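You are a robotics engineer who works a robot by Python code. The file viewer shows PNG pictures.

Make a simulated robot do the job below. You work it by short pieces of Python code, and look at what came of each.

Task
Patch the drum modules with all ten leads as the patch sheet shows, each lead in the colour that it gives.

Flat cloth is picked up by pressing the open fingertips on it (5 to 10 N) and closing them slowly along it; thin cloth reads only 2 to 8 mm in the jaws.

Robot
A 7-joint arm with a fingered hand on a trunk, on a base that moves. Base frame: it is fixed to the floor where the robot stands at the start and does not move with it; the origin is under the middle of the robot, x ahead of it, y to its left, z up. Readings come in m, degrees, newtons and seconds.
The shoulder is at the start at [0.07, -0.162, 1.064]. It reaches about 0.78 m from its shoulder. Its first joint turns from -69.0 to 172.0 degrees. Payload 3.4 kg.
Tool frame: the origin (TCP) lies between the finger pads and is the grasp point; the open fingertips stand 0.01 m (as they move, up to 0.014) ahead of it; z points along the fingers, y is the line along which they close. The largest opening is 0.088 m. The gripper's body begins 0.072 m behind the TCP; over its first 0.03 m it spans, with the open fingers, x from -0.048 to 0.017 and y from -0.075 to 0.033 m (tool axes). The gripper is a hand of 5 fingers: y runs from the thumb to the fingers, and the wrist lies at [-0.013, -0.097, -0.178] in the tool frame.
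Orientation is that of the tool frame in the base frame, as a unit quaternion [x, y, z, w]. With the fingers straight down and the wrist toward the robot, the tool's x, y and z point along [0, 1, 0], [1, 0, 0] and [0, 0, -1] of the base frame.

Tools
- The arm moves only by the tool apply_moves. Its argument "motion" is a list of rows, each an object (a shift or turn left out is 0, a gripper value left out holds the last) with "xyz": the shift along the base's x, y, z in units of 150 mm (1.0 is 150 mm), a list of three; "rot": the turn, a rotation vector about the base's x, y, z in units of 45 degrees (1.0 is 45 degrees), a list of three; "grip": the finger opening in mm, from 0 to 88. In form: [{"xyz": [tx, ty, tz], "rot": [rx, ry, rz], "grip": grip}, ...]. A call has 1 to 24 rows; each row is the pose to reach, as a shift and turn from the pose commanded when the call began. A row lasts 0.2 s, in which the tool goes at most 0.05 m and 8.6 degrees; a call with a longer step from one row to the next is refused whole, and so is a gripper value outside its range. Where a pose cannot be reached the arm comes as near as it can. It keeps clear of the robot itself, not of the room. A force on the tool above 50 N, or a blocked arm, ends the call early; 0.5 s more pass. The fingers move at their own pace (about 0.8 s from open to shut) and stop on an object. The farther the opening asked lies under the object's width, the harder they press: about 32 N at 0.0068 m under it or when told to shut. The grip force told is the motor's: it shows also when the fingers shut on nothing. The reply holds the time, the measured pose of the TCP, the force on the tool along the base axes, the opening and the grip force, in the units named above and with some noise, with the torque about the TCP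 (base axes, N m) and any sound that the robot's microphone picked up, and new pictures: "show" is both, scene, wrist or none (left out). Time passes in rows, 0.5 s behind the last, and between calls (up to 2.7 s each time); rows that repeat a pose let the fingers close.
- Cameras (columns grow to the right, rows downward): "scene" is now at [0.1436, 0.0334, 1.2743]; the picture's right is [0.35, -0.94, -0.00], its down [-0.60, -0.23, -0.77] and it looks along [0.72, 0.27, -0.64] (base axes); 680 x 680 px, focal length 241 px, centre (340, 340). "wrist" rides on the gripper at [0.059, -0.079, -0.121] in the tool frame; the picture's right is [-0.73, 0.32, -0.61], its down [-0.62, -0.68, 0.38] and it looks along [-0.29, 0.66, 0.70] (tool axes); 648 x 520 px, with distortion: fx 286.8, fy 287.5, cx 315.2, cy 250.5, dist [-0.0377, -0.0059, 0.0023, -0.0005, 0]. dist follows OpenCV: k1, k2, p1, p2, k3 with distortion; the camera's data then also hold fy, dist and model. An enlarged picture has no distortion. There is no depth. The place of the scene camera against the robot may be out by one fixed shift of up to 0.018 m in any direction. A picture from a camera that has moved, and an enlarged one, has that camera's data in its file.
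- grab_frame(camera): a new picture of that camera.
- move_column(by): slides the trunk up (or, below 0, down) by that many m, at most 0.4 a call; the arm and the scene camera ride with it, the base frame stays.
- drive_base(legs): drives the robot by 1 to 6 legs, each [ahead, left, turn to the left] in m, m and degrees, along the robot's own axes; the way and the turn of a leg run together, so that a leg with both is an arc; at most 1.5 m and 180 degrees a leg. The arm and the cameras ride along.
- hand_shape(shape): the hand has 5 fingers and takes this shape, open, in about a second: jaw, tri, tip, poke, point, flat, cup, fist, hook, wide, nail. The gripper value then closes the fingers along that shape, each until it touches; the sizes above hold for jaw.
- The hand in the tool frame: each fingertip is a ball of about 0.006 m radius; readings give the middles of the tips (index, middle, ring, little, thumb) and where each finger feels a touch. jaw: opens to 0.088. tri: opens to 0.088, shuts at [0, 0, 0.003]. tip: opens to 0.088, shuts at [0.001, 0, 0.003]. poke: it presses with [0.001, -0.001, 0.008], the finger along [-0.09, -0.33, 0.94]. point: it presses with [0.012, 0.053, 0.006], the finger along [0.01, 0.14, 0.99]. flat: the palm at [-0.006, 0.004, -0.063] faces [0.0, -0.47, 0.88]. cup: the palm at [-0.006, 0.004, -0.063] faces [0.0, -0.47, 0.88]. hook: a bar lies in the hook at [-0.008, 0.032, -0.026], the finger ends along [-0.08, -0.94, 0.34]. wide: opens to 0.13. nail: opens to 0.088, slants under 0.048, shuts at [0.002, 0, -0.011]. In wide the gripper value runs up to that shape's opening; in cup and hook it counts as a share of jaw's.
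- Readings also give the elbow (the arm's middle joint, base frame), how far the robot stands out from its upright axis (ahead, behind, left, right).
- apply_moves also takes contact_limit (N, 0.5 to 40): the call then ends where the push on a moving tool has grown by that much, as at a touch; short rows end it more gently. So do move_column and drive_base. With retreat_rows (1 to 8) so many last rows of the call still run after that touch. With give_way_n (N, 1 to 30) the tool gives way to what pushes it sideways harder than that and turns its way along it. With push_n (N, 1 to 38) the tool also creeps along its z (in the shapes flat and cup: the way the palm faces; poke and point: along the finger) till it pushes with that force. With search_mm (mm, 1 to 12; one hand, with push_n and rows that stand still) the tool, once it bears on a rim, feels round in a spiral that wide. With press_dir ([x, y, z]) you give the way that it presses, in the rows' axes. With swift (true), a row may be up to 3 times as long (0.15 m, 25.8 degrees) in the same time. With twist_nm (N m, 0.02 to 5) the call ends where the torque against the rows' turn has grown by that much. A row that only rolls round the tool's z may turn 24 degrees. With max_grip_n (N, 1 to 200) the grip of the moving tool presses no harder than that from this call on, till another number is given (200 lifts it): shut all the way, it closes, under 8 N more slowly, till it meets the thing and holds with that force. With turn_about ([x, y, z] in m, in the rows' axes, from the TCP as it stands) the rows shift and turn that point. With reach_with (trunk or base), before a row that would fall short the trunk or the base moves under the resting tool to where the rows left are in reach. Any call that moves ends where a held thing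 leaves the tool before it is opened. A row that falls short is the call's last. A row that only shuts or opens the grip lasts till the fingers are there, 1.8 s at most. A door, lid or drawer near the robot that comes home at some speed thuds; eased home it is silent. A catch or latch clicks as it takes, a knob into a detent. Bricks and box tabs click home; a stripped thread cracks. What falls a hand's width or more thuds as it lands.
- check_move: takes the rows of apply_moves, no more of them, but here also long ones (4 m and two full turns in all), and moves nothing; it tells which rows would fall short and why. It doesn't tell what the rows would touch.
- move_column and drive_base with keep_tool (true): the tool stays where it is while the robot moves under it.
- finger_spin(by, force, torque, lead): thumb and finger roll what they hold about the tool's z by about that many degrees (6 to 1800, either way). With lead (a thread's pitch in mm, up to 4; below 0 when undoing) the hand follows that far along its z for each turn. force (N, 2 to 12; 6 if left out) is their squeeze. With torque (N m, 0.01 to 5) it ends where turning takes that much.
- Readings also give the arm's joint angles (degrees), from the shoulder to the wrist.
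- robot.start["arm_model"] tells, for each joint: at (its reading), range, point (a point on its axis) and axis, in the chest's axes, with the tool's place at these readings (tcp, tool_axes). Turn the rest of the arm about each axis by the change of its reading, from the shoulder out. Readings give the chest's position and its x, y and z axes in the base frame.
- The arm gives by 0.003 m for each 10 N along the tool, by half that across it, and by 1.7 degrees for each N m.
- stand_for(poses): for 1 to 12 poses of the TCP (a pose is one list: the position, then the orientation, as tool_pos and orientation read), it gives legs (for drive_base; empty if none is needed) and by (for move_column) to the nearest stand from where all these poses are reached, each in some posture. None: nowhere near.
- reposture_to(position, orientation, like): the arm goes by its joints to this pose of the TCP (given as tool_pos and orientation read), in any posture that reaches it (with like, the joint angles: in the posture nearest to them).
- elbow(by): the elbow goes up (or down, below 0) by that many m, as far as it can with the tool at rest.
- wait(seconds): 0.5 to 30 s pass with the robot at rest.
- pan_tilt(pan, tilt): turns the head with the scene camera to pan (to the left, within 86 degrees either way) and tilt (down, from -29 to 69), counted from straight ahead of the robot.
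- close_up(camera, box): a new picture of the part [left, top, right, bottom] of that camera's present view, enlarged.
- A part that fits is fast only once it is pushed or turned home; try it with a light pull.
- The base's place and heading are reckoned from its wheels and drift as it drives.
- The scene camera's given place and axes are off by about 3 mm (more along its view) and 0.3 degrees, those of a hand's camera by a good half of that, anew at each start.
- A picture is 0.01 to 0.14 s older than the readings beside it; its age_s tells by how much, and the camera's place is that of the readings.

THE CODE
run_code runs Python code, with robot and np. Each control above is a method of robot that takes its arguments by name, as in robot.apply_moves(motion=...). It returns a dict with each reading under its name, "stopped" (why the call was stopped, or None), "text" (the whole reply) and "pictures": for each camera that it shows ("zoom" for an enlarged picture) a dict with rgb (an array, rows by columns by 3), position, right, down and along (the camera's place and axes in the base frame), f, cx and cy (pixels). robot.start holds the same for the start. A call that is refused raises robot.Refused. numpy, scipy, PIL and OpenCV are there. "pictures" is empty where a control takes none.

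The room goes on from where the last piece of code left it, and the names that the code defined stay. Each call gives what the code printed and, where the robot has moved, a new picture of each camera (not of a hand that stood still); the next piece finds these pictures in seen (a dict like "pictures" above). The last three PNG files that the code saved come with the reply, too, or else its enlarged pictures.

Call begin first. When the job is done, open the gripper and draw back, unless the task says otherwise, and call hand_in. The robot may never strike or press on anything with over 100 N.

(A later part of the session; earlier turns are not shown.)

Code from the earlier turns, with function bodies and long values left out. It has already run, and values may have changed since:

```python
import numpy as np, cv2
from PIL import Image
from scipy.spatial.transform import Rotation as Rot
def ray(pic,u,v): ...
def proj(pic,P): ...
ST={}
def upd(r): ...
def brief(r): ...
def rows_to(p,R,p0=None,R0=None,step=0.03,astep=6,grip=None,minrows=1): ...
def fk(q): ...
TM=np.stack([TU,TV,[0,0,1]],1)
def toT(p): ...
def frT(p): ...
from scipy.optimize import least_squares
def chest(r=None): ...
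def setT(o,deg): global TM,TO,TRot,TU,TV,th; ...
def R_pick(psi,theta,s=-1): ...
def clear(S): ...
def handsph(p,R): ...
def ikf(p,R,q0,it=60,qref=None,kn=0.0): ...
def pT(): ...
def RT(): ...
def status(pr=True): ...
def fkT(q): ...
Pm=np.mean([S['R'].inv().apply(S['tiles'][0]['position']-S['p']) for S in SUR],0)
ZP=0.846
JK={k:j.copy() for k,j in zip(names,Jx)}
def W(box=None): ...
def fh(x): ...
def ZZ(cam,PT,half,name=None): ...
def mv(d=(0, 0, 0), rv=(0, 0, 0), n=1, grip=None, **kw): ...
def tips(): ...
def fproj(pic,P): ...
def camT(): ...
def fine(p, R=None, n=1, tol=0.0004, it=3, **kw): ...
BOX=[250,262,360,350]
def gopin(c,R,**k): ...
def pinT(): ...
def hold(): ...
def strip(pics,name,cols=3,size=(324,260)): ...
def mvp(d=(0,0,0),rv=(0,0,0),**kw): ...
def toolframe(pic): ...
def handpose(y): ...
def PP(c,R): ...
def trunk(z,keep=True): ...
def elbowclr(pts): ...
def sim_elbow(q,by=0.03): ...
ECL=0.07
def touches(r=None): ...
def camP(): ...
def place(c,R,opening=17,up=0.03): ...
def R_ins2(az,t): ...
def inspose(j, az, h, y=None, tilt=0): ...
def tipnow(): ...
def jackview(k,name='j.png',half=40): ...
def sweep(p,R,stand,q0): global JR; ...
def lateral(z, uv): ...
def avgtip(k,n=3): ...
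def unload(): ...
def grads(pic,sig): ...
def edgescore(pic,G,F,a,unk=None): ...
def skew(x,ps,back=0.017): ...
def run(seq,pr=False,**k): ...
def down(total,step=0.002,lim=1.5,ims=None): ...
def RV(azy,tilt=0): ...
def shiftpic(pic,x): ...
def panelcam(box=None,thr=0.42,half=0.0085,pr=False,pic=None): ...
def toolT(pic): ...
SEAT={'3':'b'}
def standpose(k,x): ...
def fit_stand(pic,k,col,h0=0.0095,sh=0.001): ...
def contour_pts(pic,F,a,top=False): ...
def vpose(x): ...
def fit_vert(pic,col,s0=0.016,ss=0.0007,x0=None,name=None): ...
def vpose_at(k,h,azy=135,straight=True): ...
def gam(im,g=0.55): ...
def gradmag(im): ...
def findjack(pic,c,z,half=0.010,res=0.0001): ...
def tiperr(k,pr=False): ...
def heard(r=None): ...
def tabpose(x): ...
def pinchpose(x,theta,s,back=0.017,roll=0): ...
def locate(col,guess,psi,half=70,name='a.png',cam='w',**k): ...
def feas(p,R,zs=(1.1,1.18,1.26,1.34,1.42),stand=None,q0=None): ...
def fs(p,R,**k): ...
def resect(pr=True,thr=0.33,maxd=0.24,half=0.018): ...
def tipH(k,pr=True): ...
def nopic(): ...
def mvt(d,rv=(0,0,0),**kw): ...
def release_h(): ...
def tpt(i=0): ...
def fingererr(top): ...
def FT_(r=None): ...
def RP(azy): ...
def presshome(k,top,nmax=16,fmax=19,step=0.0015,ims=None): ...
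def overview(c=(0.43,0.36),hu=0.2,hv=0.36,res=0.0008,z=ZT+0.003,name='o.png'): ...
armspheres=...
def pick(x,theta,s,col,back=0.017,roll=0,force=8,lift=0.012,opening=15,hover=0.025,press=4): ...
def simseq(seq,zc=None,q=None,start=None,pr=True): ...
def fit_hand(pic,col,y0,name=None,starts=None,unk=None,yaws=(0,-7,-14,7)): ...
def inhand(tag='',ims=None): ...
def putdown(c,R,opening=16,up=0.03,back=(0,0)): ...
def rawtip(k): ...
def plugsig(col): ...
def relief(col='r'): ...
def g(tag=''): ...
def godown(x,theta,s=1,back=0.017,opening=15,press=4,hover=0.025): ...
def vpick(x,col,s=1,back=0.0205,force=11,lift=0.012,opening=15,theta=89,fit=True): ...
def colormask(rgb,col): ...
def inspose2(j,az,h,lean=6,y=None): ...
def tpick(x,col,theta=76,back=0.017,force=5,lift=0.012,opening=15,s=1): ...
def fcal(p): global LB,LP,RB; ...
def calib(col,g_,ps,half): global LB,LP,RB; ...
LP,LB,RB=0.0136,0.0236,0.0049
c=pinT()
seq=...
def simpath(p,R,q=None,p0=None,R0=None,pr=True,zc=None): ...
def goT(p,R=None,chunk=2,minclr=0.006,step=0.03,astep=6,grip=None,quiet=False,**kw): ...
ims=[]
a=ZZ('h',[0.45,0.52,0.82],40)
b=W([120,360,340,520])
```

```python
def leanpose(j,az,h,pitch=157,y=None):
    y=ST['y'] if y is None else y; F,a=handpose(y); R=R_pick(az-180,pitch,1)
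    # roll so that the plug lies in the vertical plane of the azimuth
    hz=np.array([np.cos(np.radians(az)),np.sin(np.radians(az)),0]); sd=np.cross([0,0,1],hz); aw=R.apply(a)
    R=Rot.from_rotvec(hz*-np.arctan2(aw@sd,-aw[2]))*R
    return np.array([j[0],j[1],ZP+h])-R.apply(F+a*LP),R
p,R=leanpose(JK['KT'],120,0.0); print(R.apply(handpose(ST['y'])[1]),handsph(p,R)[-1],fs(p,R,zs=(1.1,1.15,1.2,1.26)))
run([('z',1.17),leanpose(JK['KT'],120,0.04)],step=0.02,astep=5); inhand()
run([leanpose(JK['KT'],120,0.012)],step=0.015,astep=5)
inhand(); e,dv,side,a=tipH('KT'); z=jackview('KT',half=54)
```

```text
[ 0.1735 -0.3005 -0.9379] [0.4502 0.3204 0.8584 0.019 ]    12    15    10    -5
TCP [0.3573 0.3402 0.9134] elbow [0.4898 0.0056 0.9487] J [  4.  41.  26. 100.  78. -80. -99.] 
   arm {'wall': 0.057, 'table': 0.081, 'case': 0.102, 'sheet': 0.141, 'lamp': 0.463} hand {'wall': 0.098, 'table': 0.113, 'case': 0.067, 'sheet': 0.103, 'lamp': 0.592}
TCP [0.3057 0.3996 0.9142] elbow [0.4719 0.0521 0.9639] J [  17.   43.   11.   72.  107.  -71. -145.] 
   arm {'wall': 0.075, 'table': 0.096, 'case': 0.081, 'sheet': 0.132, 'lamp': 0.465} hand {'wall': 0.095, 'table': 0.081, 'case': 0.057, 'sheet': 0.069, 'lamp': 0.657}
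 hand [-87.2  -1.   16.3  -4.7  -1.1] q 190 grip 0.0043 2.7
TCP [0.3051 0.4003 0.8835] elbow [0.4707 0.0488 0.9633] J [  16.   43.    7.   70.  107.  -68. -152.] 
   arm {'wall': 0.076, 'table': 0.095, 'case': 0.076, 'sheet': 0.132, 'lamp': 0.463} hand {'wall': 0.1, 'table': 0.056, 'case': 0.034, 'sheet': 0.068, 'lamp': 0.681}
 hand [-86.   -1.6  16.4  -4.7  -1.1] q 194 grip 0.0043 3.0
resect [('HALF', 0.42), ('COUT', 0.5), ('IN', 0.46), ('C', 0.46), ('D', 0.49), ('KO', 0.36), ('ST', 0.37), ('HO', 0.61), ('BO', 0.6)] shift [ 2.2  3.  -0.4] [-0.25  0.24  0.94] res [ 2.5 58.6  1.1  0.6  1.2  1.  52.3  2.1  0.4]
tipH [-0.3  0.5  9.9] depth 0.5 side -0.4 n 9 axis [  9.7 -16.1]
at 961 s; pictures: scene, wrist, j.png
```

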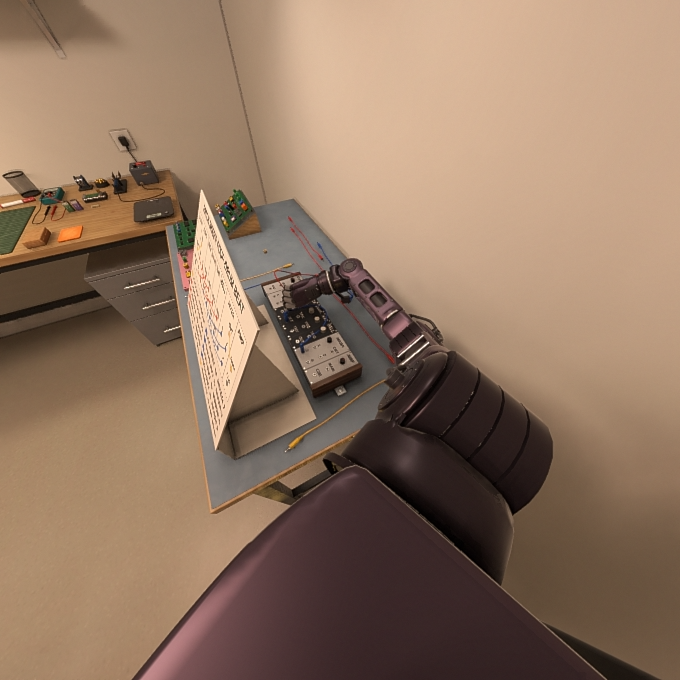

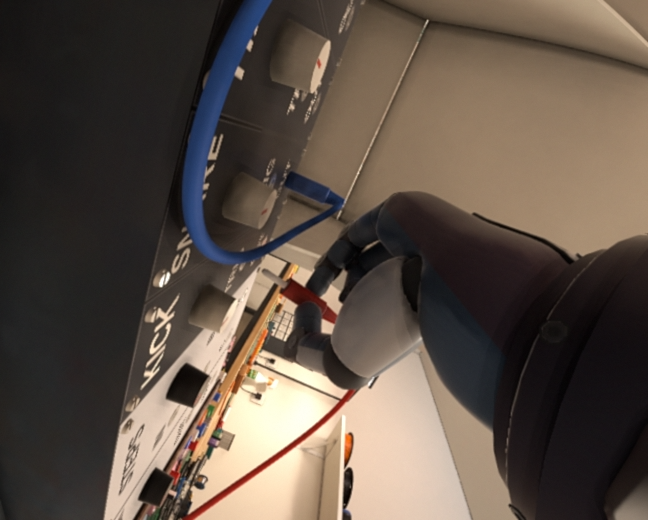

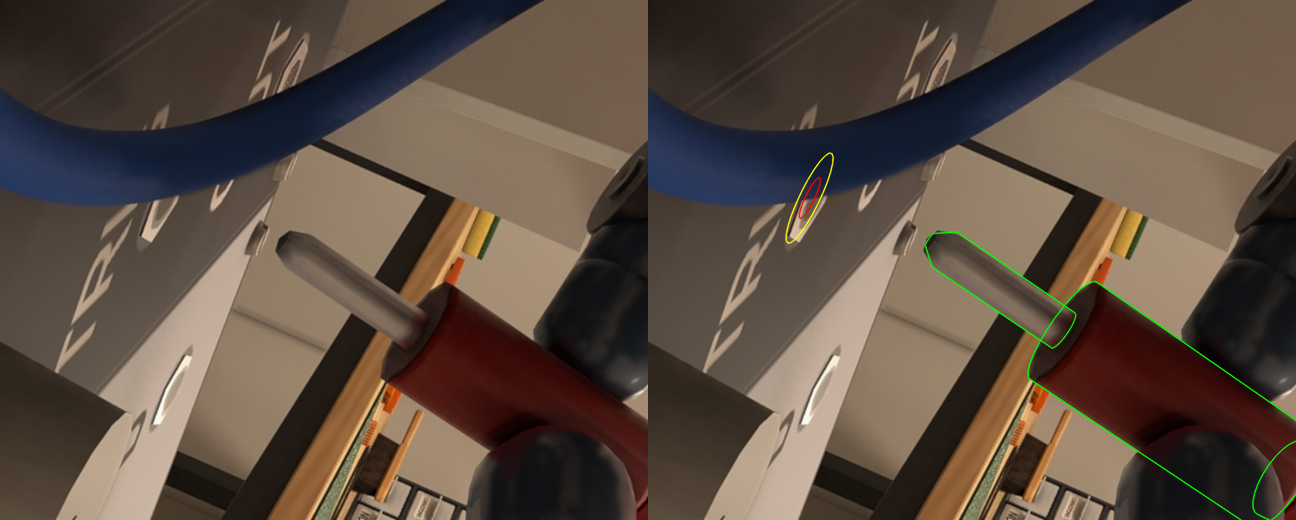

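```python
def resect(pr=True,thr=0.33,maxd=0.24,half=0.018):
    w=W(); obs=[]
    for k in JK:
        if k in SEAT: continue
        P_=frT([*JK[k],ZP]); dd=(P_-w['position'])@w['along']
        if dd<0.03 or np.linalg.norm(P_-w['position'])>maxd: continue
        u,v=proj(w,P_)[0]
        if not(15<u<420 and 15<v<505): continue
        hx=54; u=np.clip(u,hx,648-hx); v=np.clip(v,43,520-43); z=W([round(u-hx),round(v-43),round(u+hx),round(v+43)])
        o=findjack(z,JK[k],ZP,half=half)
        if o[0]>thr:
            d=ray(z,*o[1])[1]; d=d/np.linalg.norm(d); V=P_-w['position']
            if np.linalg.norm(np.cross(d,V))<0.004: obs.append((k,d,o[0]))
    c=np.array(w['position'])
    while obs:
        P_=np.array([frT([*JK[k],ZP]) for k,_,_ in obs]); D=np.array([d for _,d,_ in obs])
        def f(x):
            V=P_-(c+x[:3]); V/=np.linalg.norm(V,axis=1)[:,None]
            return np.r_[(np.cross(Rot.from_rotvec(x[3:]).apply(D),V)/0.001).ravel(),x[:3]/0.0012,x[3:]/0.004]
        s=least_squares(f,np.zeros(6),loss='soft_l1',x_scale=0.001); res=np.linalg.norm(s.fun[:-6].reshape(-1,3),axis=1)
        if res.max()<2.5: break
        obs.pop(int(res.argmax()))
    if not obs: return w,0
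    q=dict(w); q['position']=c+s.x[:3]
    for k in ('right','down','along'): q[k]=Rot.from_rotvec(s.x[3:]).apply(w[k])
    if pr: print('resect',[k for k,_,sc_ in obs],'shift',(s.x[:3]@TM*1000).round(1),np.degrees(s.x[3:]@TM).round(2),'res',res.max().round(1))
    return q,len(obs)
e,dv,side,a=tipH('KT'); bias=e-rawtip('KT')
r=mv(np.array([-e[0],-e[1],0.003-e[2]])+dv*0.0007,n=4,contact_limit=2.5); print((rawtip('KT')+bias)*1000)
TB=[235,245,335,325]; ims=[W(TB)]
for i in range(5):
    r=mv([0,0,-0.0013],n=2,contact_limit=2); ims.append(W(TB)); print(i,FT_().round(1),r['grip_width'],((rawtip('KT')+bias)*1000).round(1))
    if r['stopped'] or r['force'][2]>1.3: break
strip([gam(i['rgb'],0.7) for i in ims],'s.png',size=(432,347))
```

```text
resect ['HALF', 'IN', 'C', 'D', 'KO', 'HO', 'BO'] shift [ 1.4  0.4 -0.3] [-0.12  0.14  0.22] res 1.0
tipH [-0.3 -0.4  9.9] depth 0.1 side 0.5 n 7 axis [  9.6 -16.1]
[0.7411 1.8102 5.288 ]
0 [ 0.1  0.3 -0.5] 0.0043 [-0.7  1.8  2.5]
1 [ 0.5  0.1 -0.1] 0.0043 [-1.6  1.9  3.1]
2 [ 0.5 -0.9  0.7] 0.0043 [ 0.2  2.2 -0.5]
3 [-0.1 -0.2  0.6] 0.0043 [ 0.4  2.1 -0.9]
4 [ 0.4 -0.4  0.4] 0.0043 [-0.8  1.5 -2.8]
at 966 s; pictures: scene, wrist, s.png
```

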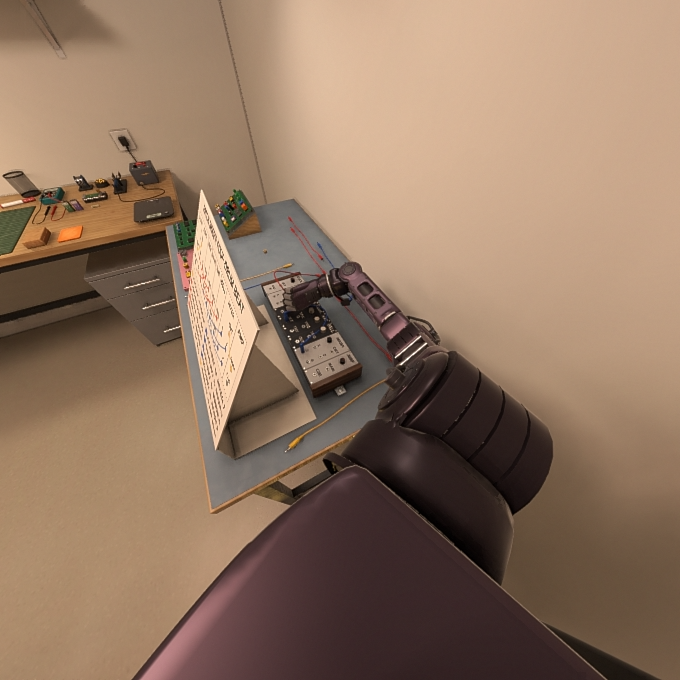

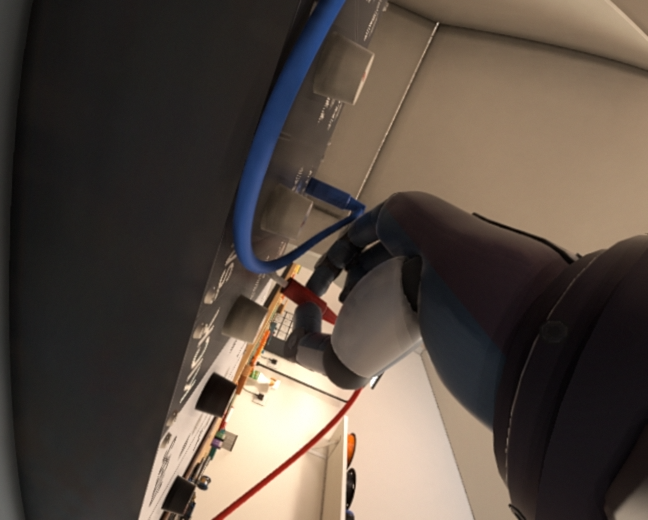

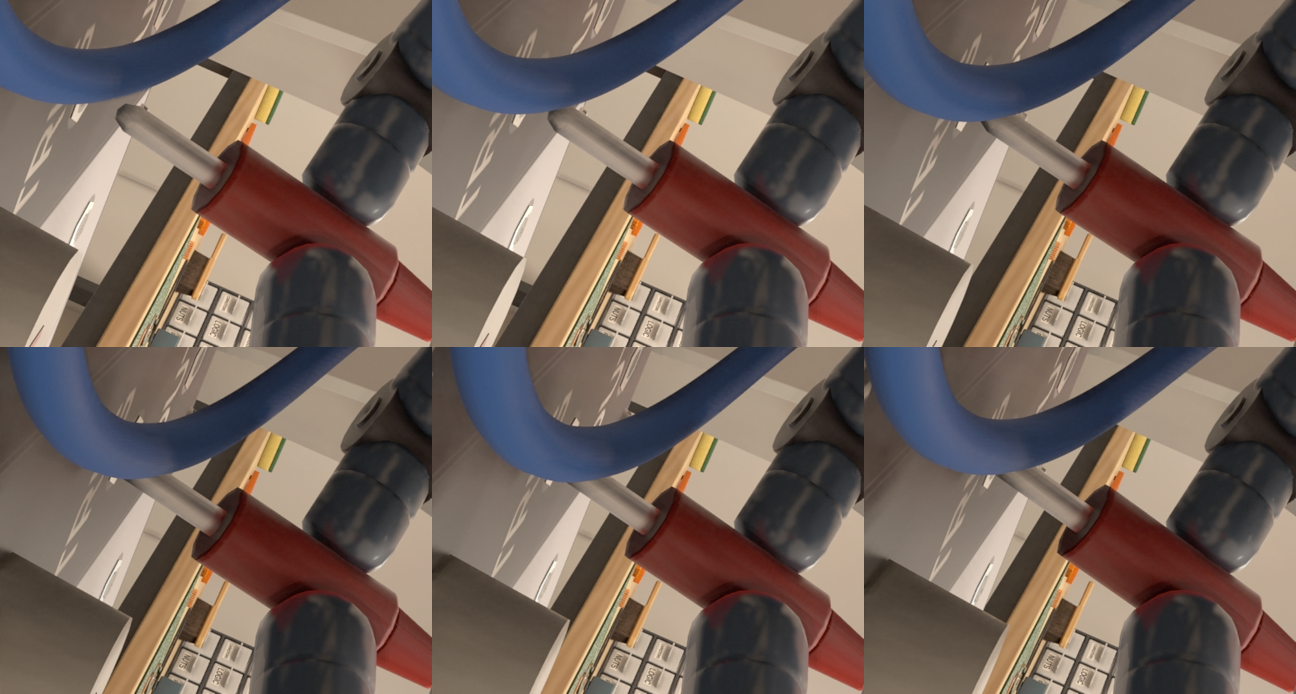

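```python
ims=[]
for i in range(5):
    r=mv([0.0048/5,-0.0084/5,-0.0002],n=2); print(i,FT_().round(1),r['grip_width'],r['grasp_force']); 
    if i%2==0: ims.append(W(TB))
    if r['grip_width']<0.0015: break
inhand(); print((rawtip('KT')+bias)*1000,np.degrees(tipnow()[1][:2]))
for i in range(4):
    if r['force'][2]>2.5 or r['grip_width']<0.0015: break
    r=mv([0,0,-0.0012],n=2); print(i,FT_().round(1),r['grip_width'],r['grasp_force']); ims.append(W(TB))
strip([gam(i['rgb'],0.7) for i in ims[:3]+ims[3:][-3:]],'s.png',size=(432,347))
```

```text
0 [0.  0.4 2. ] 0.0042 2.8
1 [0.6 0.2 1.8] 0.0042 2.8
2 [-0.3 -0.1  0.3] 0.0042 2.6
3 [0.6 0.5 0.7] 0.0042 2.8
4 [0.  0.1 0.4] 0.0042 2.9
 hand [-69.8   0.1  15.3  -7.4  -0.5] q 201 grip 0.0042 2.9
[-1.6169  2.1425 -2.3159] [ 0.2568 -3.4327]
0 [0.5 0.  1.6] 0.0042 3.4
1 [-0.7  0.9  2. ] 0.0042 3.3
2 [ 1.1 -0.2  2. ] 0.0039 2.8
3 [-0.1  0.3  1.9] 0.0034 2.9
at 973 s; pictures: scene, wrist, s.png
```

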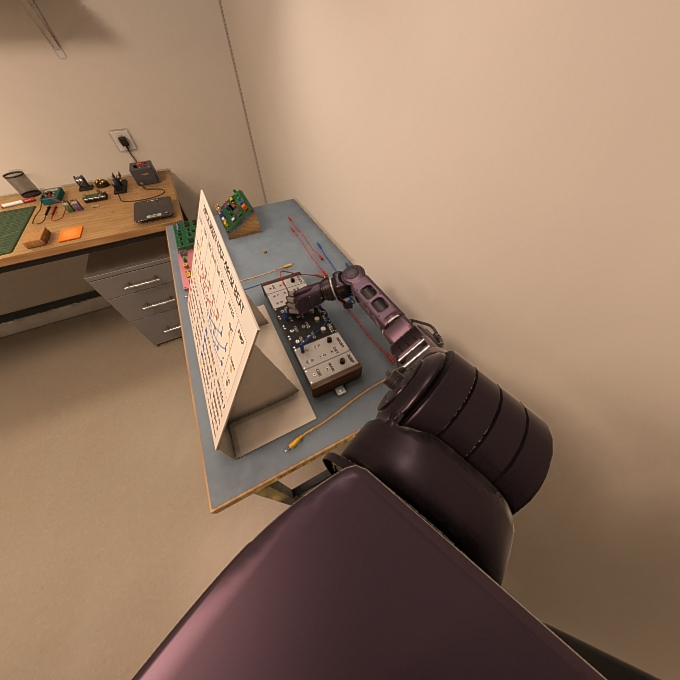

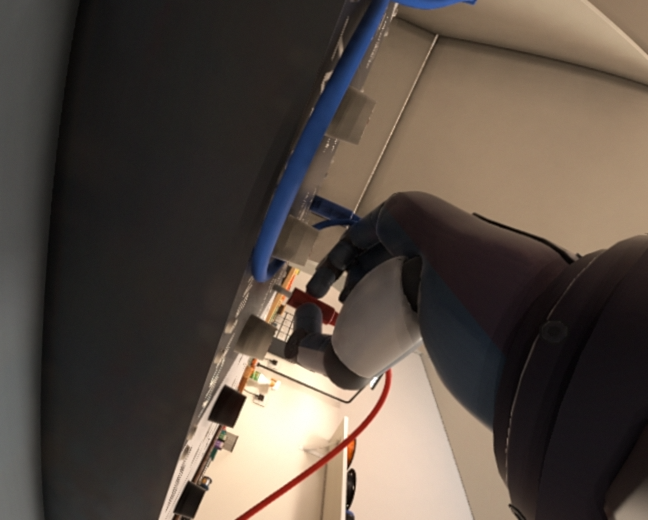

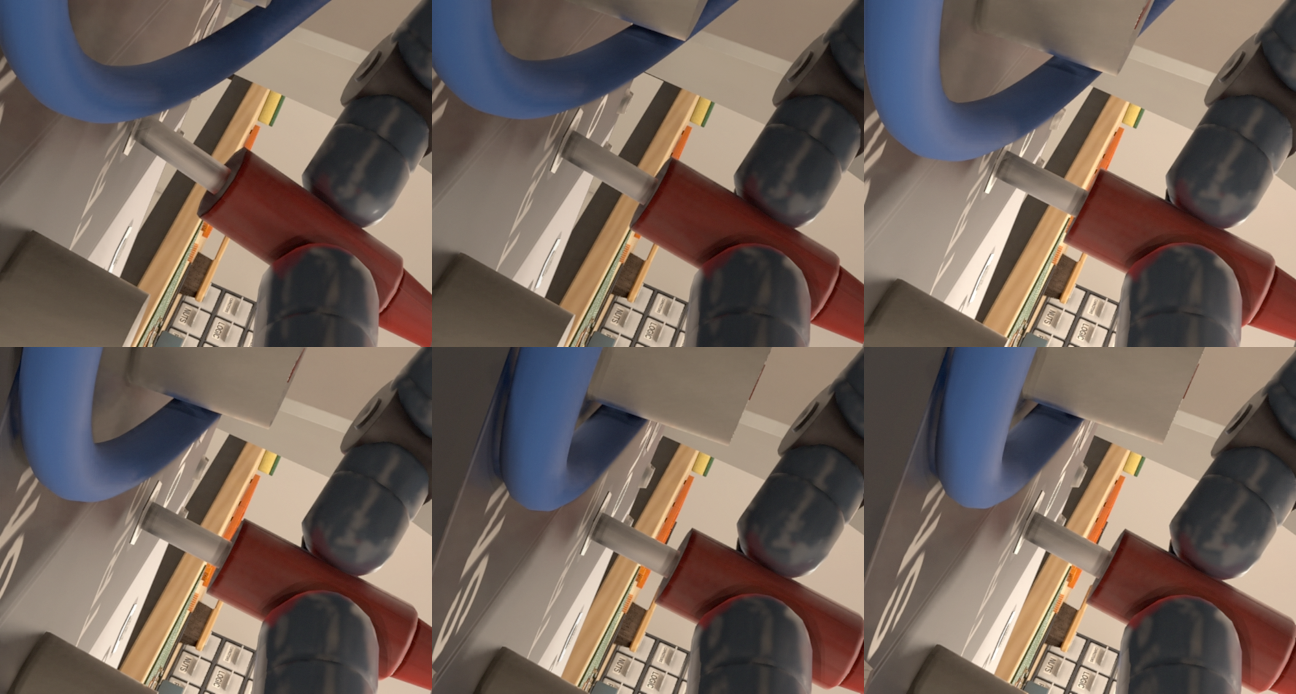

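```python
def perp(ims=None):
    # offset of the plug's axis from the fingertips' midpoint, across the view (mm)
    y=inhand('',ims); F,a=handpose(y); ft=np.array(ST['r']['fingertips']); M_=(ft[0]+ft[4])/2; vw=(M_-Pm)/np.linalg.norm(M_-Pm); n=np.cross(a,vw); n/=np.linalg.norm(n)
    e=np.cross(a,[0,1,0]); e/=np.linalg.norm(e); e*=np.sign(e[2]); d=((F-M_)@n)/(e@n); print('outward offset mm',round(d*1000,1),'back',round(ST['back']*1000,1)); return d
ims=[]; d=perp(ims); g()
hz=RT().apply([0,0,1]); hz[2]=0; hz/=np.linalg.norm(hz)
r=mv(grip=12,n=2,max_grip_n=5); ims.append(W(BOX))
r=mv(hz*(d+0.0005)+[0,0,0.004],n=3); ims.append(W(BOX))
r=mv(grip=0,n=6,max_grip_n=5,give_way_n=1.5); g('5N'); d=perp(ims)
strip([gam(i['rgb'] if isinstance(i,dict) else i,0.7) for i in ims],'s.png',cols=4)
```

```text
hand [-72.    0.2  11.6  -8.1  -0.6] q 184 grip 0.0034 2.9
outward offset mm 6.2 back 10.6
 w 3.4 N 2.9 Fz 1.9 tips [  3.3   7.  -10. ] [  2.1 -10.7 -10. ] t [ 0.3  3.  -6.2] [-0.9 -6.3 -5.8]
5N w 5.3 N 4.9 Fz 0.6 tips [  3.    6.2 -10.4] [  3.  -10.4 -11.7] t [  3.1   4.3 -10.7] [  1.8  -6.9 -12.6]
 hand [-70.2  -2.7  15.2   2.3  -0.9] q 189 grip 0.0053 4.9
outward offset mm -2.9 back 14.3
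at 977 s; pictures: scene, wrist, s.png
```

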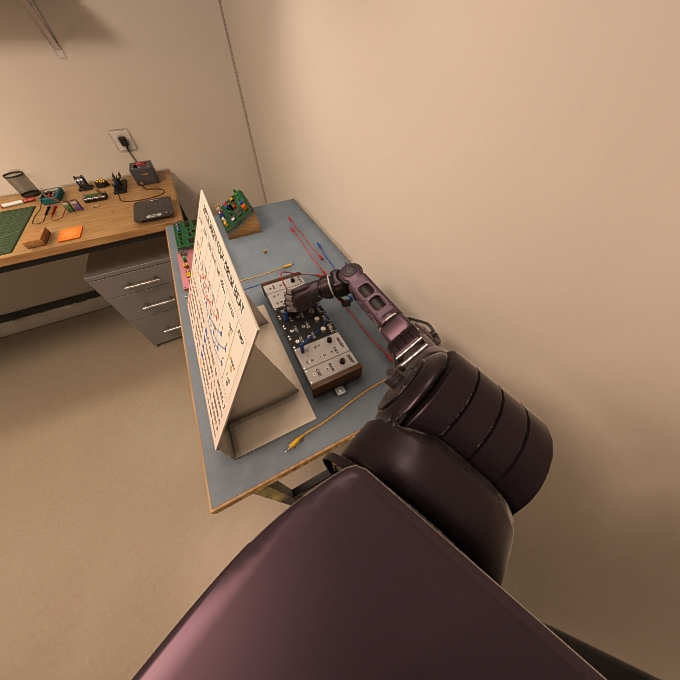

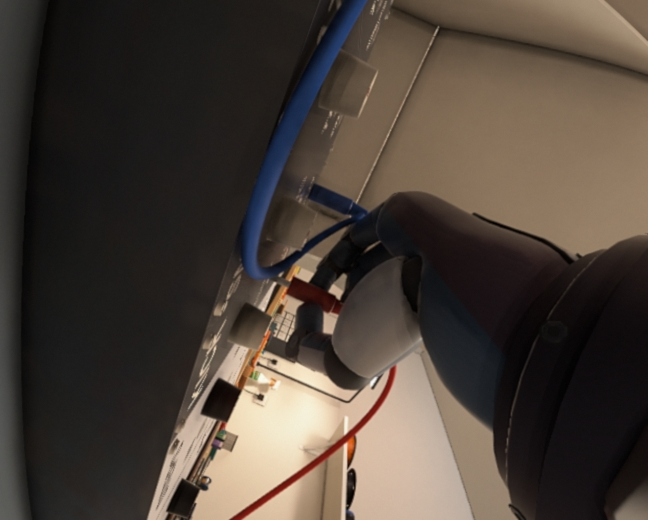

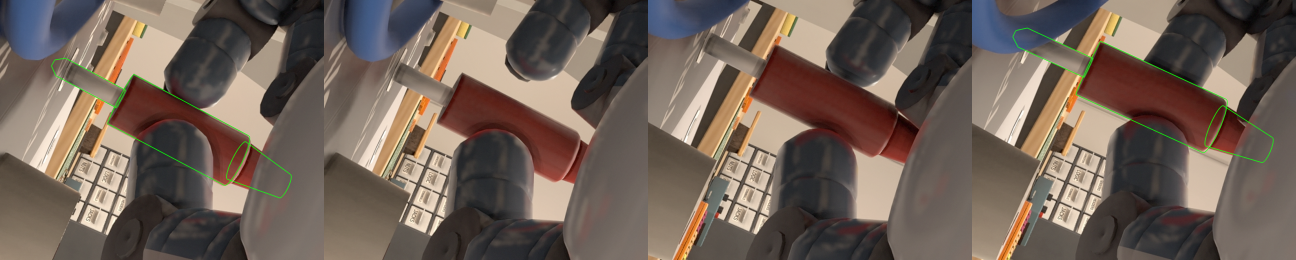

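```python
r=mv(grip=11,n=2,max_grip_n=5); r=mv(-hz*0.0017+[0,0,0.002],n=3)
r=mv(grip=0,n=6,max_grip_n=5,give_way_n=1.5); g('5N'); ims=[]; d=perp(ims)
def sidepush(ims=None,force=14,nmax=14):
    r=mv(grip=0,n=6,max_grip_n=force); g('firm')
    if r['grip_width']<0.003 or r['grasp_force']<9: return False
    for i in range(nmax):
        f=FT_(); lat=np.clip(f[:2]*0.0003,-0.0008,0.0008) if np.hypot(*f[:2])>2 else np.zeros(2)
        r=mv([*lat,-0.0015],n=2); print(i,FT_().round(1),r['grip_width'],r['grasp_force'],heard(),end=' | ')
        if heard(): print(); return True
        if r['force'][2]>17 or r['grip_width']<0.003: break
    print(); return False
if abs(d)<0.0022:
    ok=sidepush(); print(ok); ims.append(W(BOX))
strip([gam(i['rgb'] if isinstance(i,dict) else i,0.7) for i in ims],'s.png',cols=2,size=(432,347))
```

```text
5N w 6.1 N 5.3 Fz 0.7 tips [  3.    7.9 -11.3] [  2.1  -9.3 -11.8] t [ 3.5  3.8 -9.9] [  1.7  -6.4 -12.1]
 hand [-69.8  -0.6  16.7  -3.1   0.2] q 191 grip 0.0061 5.3
outward offset mm 3.1 back 16.4
at 981 s; pictures: scene, wrist, s.png
```

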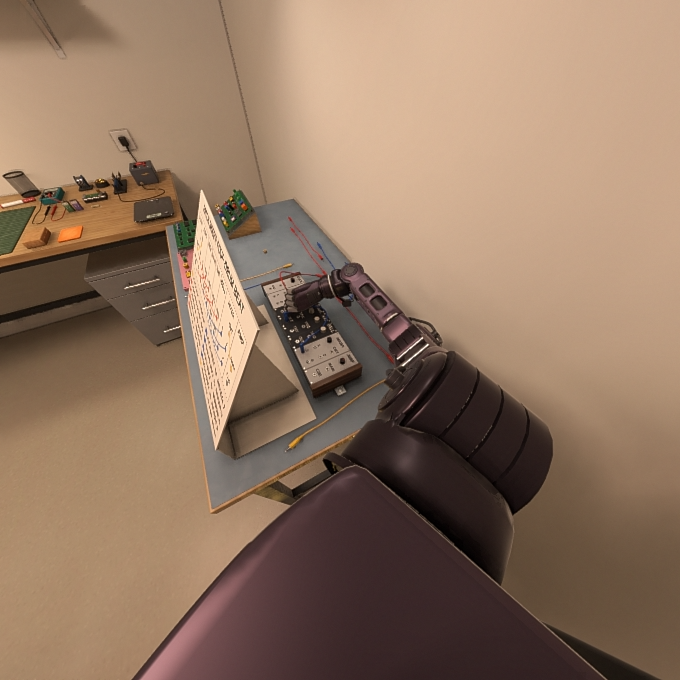

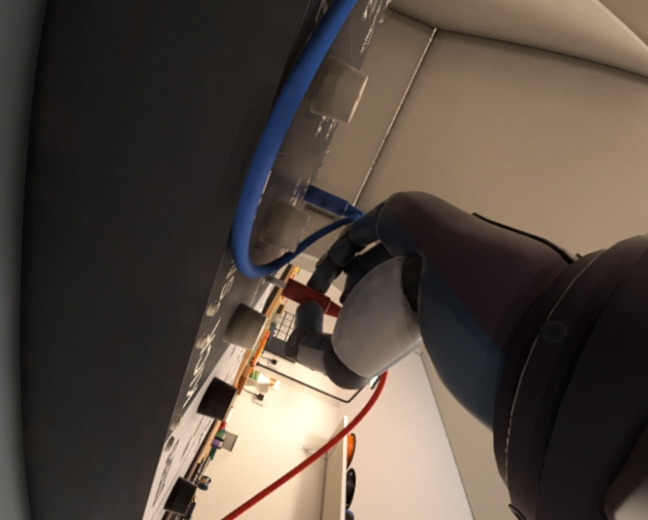

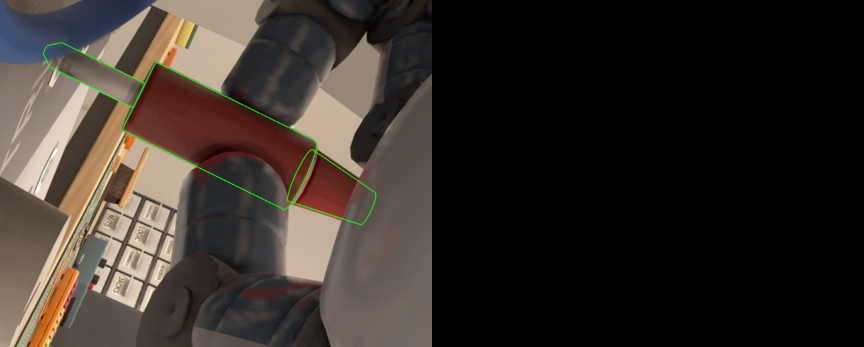

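```python
ok=sidepush(); print(ok); ims=[W(BOX),W([200,230,360,358])]
strip([gam(i['rgb'] if isinstance(i,dict) else i,0.7) for i in ims],'s.png',cols=2,size=(432,347))
```

```text
firm w 4.3 N 13.6 Fz 0.3 tips [  2.4   6.7 -11.3] [  1.6  -9.1 -12.1] t [  3.1   3.3 -10.5] [  1.9  -4.8 -10.9]
0 [-0.4  0.1  2.2] 0.0043 13.5 [] | 1 [-1.1 -1.1  4.4] 0.0043 13.9 [] | 2 [-0.9  0.1  5.3] 0.0043 14.4 [] | 3 [-0.5 -0.8  7.8] 0.0044 13.3 [] | 4 [ 0.4 -0.9  6. ] 0.0044 13.7 [] | 5 [ 0.5 -1.7  6.2] 0.0045 13.9 [] | 6 [ 0.7 -2.4  8.6] 0.0051 14.1 [] | 7 [-0.7 -1.2  9.9] 0.005 13.6 [] | 8 [ 1.8 -0.8 10.6] 0.005 14.1 [] | 9 [ 0.8 -0.8 11.9] 0.0048 13.4 [] | 10 [ 0.9 -1.4 12.9] 0.0049 14.3 [] | 11 [ 0.7 -0.5 13. ] 0.0048 14.4 [] | 12 [ 2.1 -1.  13.4] 0.0048 14.5 [] | 13 [-0.3 -3.6 11. ] 0.0049 13.8 [] | 
False
at 991 s; pictures: scene, wrist, s.png
```

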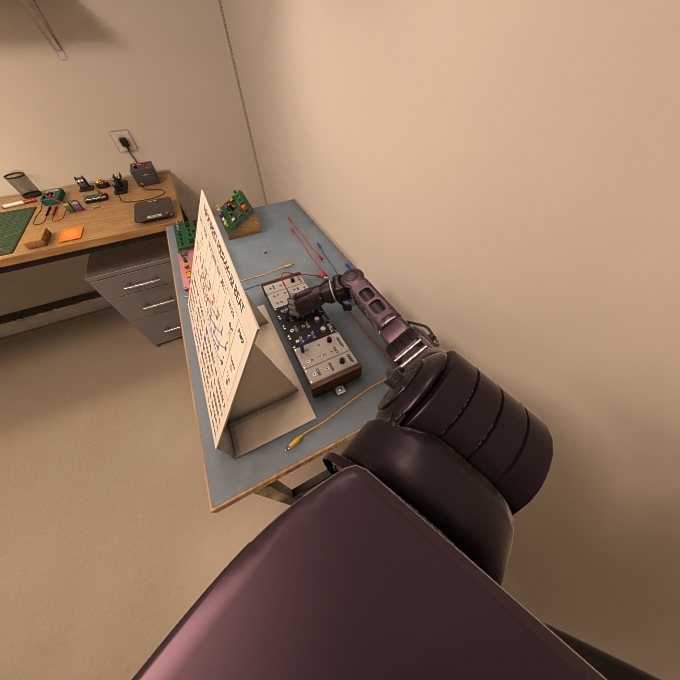

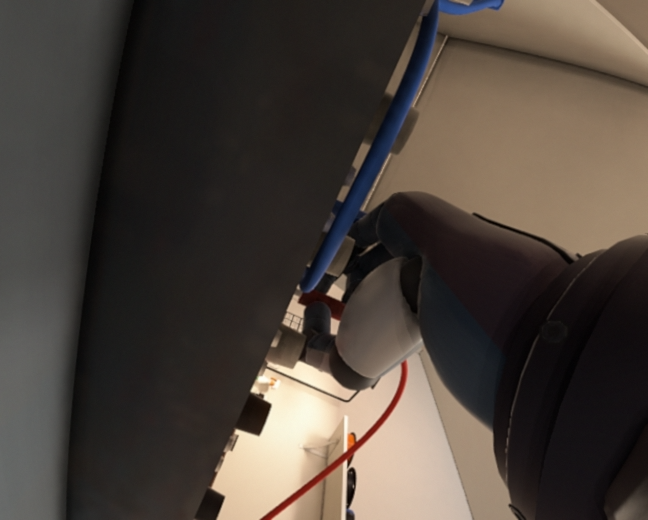

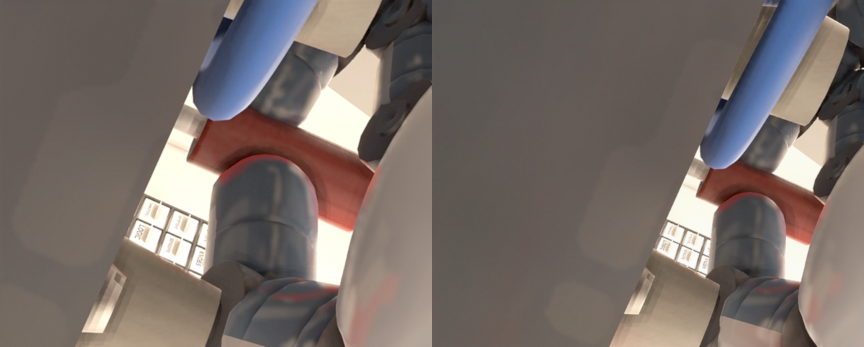

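```python
unload(); r=mv(grip=12,n=2,max_grip_n=5); r=mv([0,0,0.009],n=3); ims=[W(BOX)]
r=mv(grip=0,n=6,max_grip_n=5,give_way_n=1.5); g('5N'); ims.append(W(BOX))
ok=sidepush(force=21,nmax=9); print(ok); ims.append(W(BOX))
strip([gam(i['rgb'],0.7) for i in ims],'s.png',cols=3,size=(432,347))
```

```text
unloaded [1.9, -3.1, 0.7]
5N w 5.6 N 4.7 Fz 0.8 tips [ 3.3  8.4 -9.6] [  1.3 -10.2 -12.2] t [  3.3   4.7 -11. ] [  2.6  -5.8 -11.9]
firm w 3.5 N 21.0 Fz 0.4 tips [  3.1   7.5 -10.3] [  2.   -8.9 -11.7] t [  2.8   4.  -10.8] [  2.4  -5.  -13.4]
0 [-1.   0.8  1.3] 0.0034 20.7 [] | 1 [-0.1  2.2  5.1] 0.0034 20.7 [] | 2 [-0.6  0.9  5.3] 0.0037 20.9 [] | 3 [-2.5  0.9  8.3] 0.0038 20.8 [] | 4 [-0.4  3.1  8.5] 0.0041 21.1 [] | 5 [-0.8  6.1  8.2] 0.0015 20.8 [] | 
False
at 1003 s; pictures: scene, wrist, s.png
```

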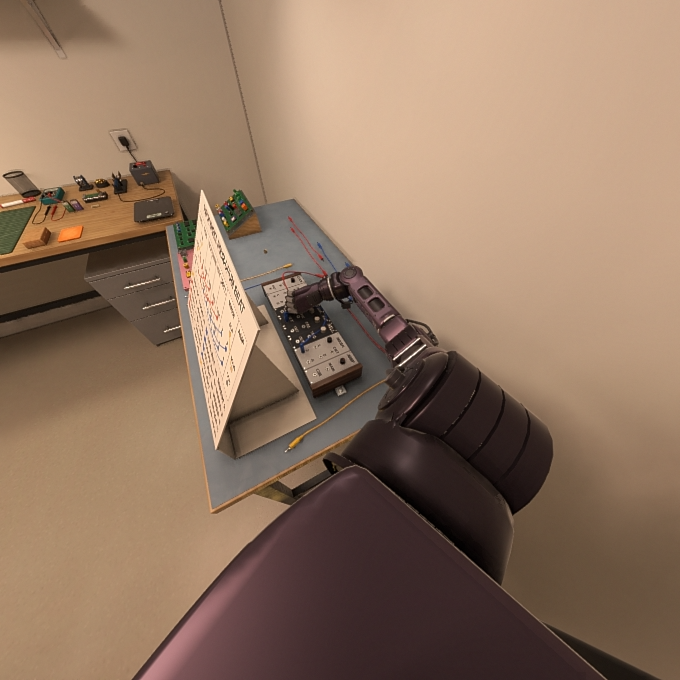

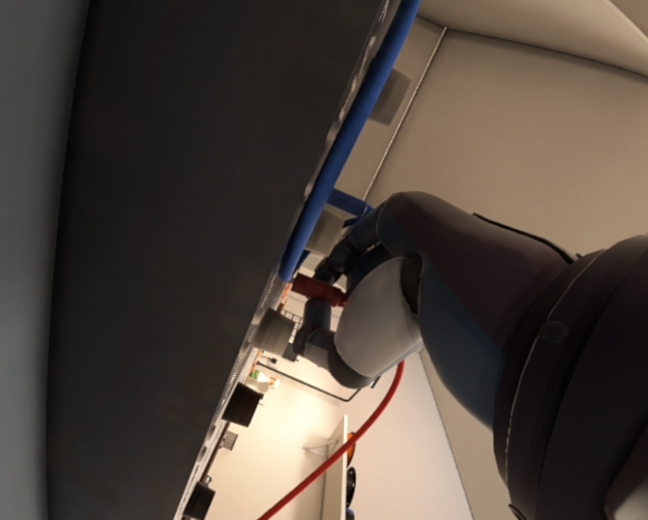

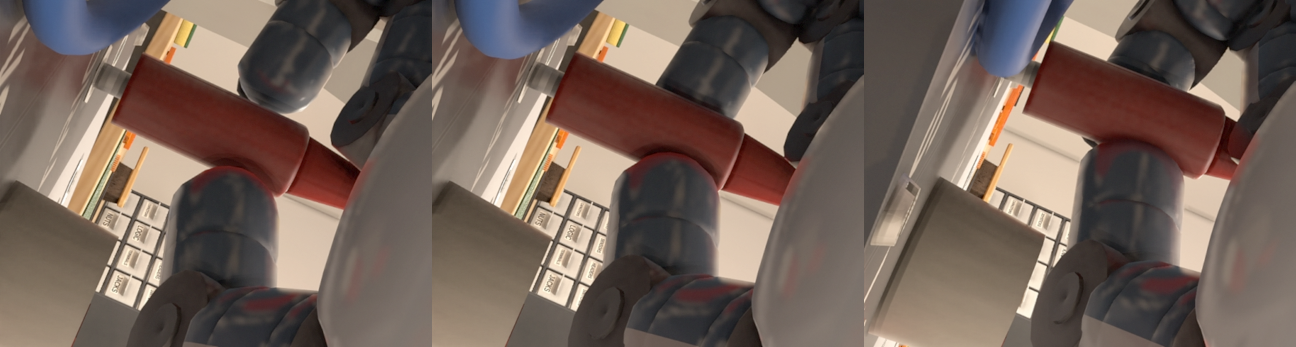

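```python
r=mv(grip=13,n=2,max_grip_n=5); r=mv([0,0,0.012],n=3); ims=[]
def jackoffset(k,ims=None,h0=0.004):
    # hand move that puts the pinch on the standing plug's axis: across the view from the picture, along it from the readings
    z=W(BOX); y,im=fit_hand_free(z,k,h0)
    return
z=W(BOX); e=np.mean([camP()],0)-[*JK['KT'],ZP]+bias; print('pinch rel jack',(e*1000).round(1),'along az',round(e@hz*1000,1))
pt,Rt=toolframe(z); im=gam(z['rgb'],0.7).copy(); uv=fproj(z,(pt+Rt.apply([0.0022,-0.0012,-0.011]))[None])[0]; cv2.circle(im,(int(uv[0]),int(uv[1])),5,(0,255,0),2); Image.fromarray(im).save('z.png'); print(uv)
```

```text
pinch rel jack [-2.2  2.7 26.6] along az 3.5
[385.703  218.6637]
at 1006 s; pictures: scene, wrist, z.png
```

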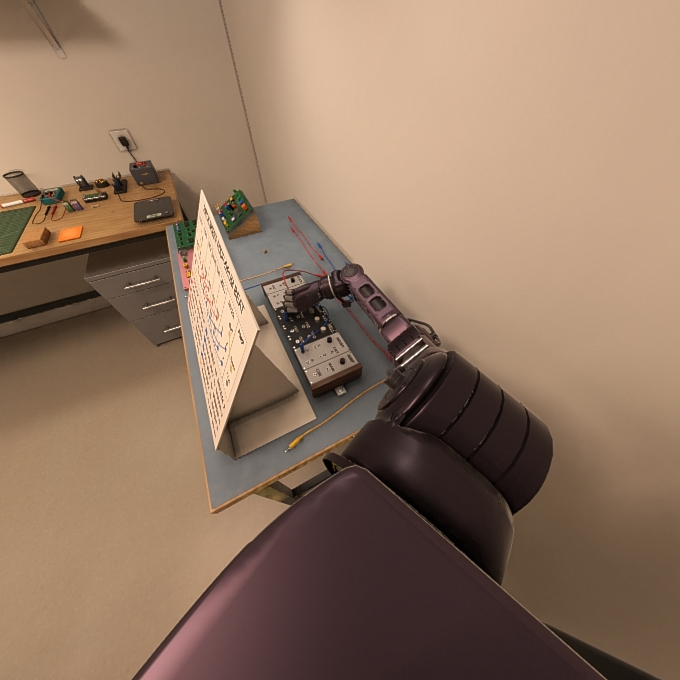

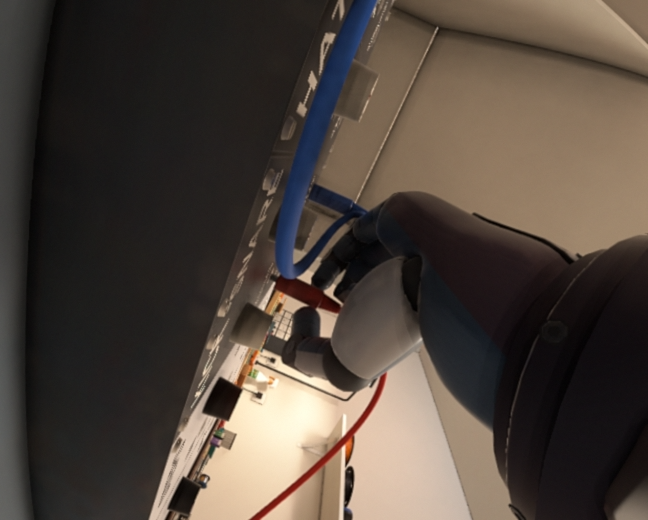

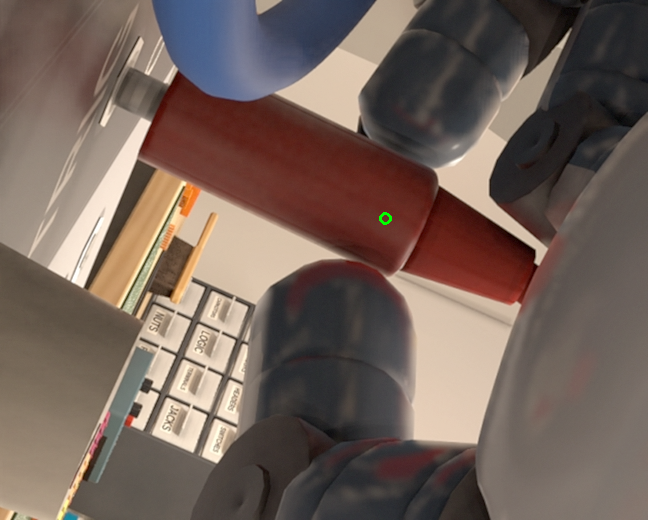

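```python
def sidepush(ims=None,force=14,nmax=14,wmin=0.003,fmax=19):
    r=mv(grip=0,n=6,max_grip_n=force); g('firm')
    if r['grip_width']<wmin or r['grasp_force']<force*0.6: return False
    for i in range(nmax):
        r=mv([0,0,-0.0015],n=2); print(i,FT_().round(1),r['grip_width'],r['grasp_force'],heard(),end=' | ')
        if heard(): print(); return True
        if r['force'][2]>fmax or r['grip_width']<wmin or np.hypot(*FT_()[:2])>6: break
    print(); return False
r=mv(-hz*0.0013+[0,0,0.0085],n=3); ims=[W(BOX)]
r=mv(grip=0,n=6,max_grip_n=5); g('5N'); ims.append(W(BOX))
ok=False
if r['grip_width']>0.0005: ok=sidepush(force=12,wmin=-1,nmax=12)
print(ok); ims.append(W(BOX)); strip([gam(i['rgb'],0.7) for i in ims],'s.png',cols=3,size=(432,347))
```

```text
5N w 1.9 N 5.3 Fz 0.4 tips [  3.7   5.  -11.6] [  1.9  -9.2 -11.7] t [  4.3   2.3 -12.4] [  3.   -3.5 -12.4]
firm w 0.3 N 11.9 Fz 2.1 tips [ 4.   1.8 -9.9] [  1.   -5.3 -11.9] t None None
0 [-2.   4.5  3.6] 0.0003 11.6 [] | 1 [-2.3  4.8  6.7] 0.0003 12.2 [] | 2 [-2.3  5.4  7. ] 0.0003 12.1 [] | 3 [-1.4  6.1  9. ] 0.0003 11.7 [] | 
False
at 1014 s; pictures: scene, wrist, s.png
```

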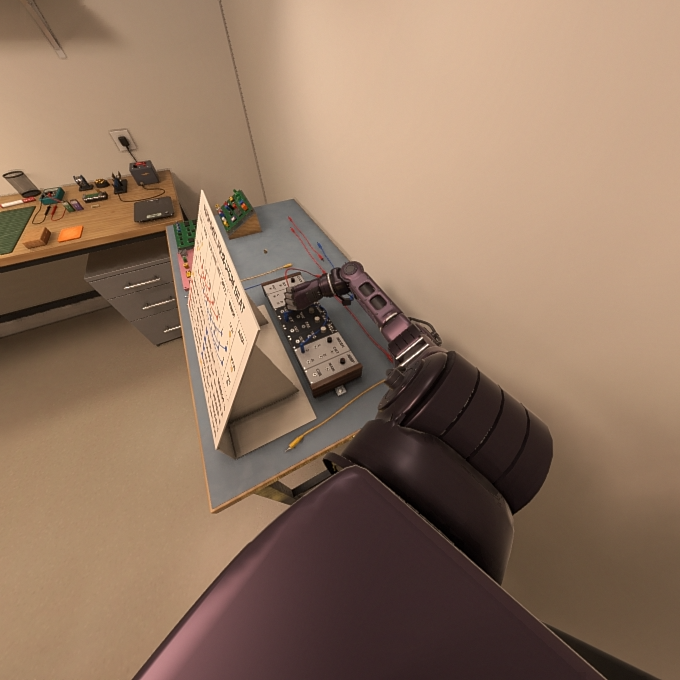

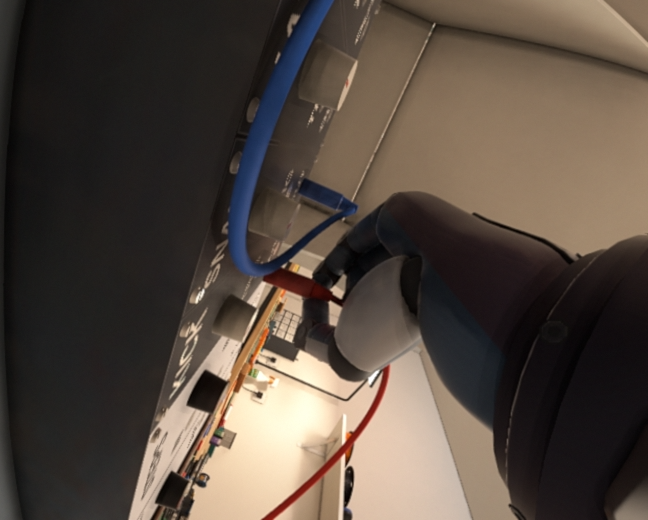

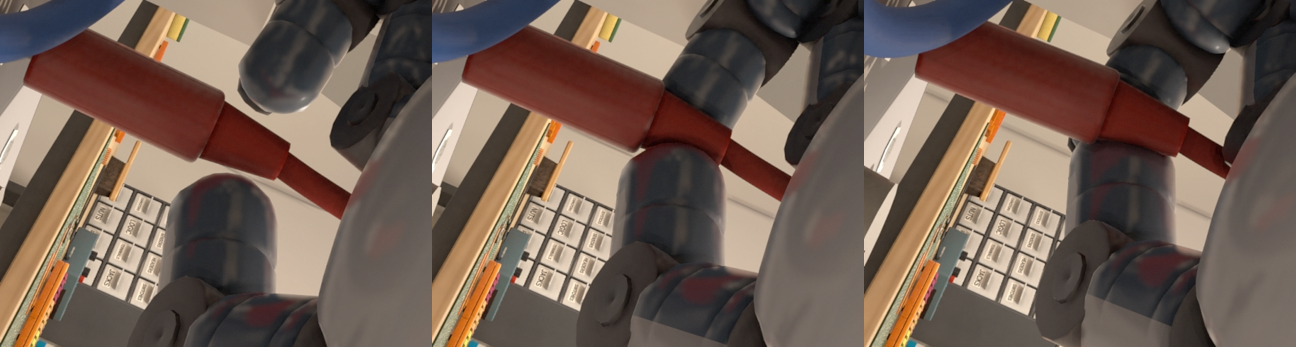

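```python
r=mv([0,0,0.004],n=2); r=mv(grip=10,n=2,max_grip_n=5); r=mv(-hz*0.002+[0,0,0.0015],n=3); ims=[W(BOX)]
r=mv(grip=0,n=6,max_grip_n=5); g('5N'); ims.append(W(BOX))
ok=False
if r['grip_width']>0.0005: ok=sidepush(force=6.5,wmin=0.0005,nmax=12)
print(ok); g(); ims.append(W(BOX)); strip([gam(i['rgb'],0.7) for i in ims],'s.png',cols=3,size=(432,347))
```

```text
5N w 3.3 N 4.5 Fz -0.1 tips [  3.5   6.  -10.7] [  2.1  -9.5 -11.9] t [  3.4   2.  -10.5] [  2.7  -4.9 -10.9]
firm w 2.5 N 6.5 Fz 0.9 tips [  4.9   6.6 -10.4] [  2.1  -9.5 -11.9] t [ 4.   2.7 -9.9] [  3.9  -5.6 -10.3]
0 [0.2 0.1 2.7] 0.0025 5.7 [] | 1 [0.  0.  4.9] 0.0025 6.7 [] | 2 [-1.  -0.4  5.7] 0.0025 6.8 [] | 3 [-0.7 -0.4  8.7] 0.0028 6.2 [] | 4 [-1.7  0.2  7. ] 0.0028 6.4 ['heard: snap'] | 
True
 w 2.8 N 6.4 Fz 7.0 tips [  4.9   6.6 -10.4] [  2.1  -9.5 -11.9] t [ 5.8  2.8 -8.6] [ 2.8 -4.9 -9.5]
at 1024 s; pictures: scene, wrist, s.png
```

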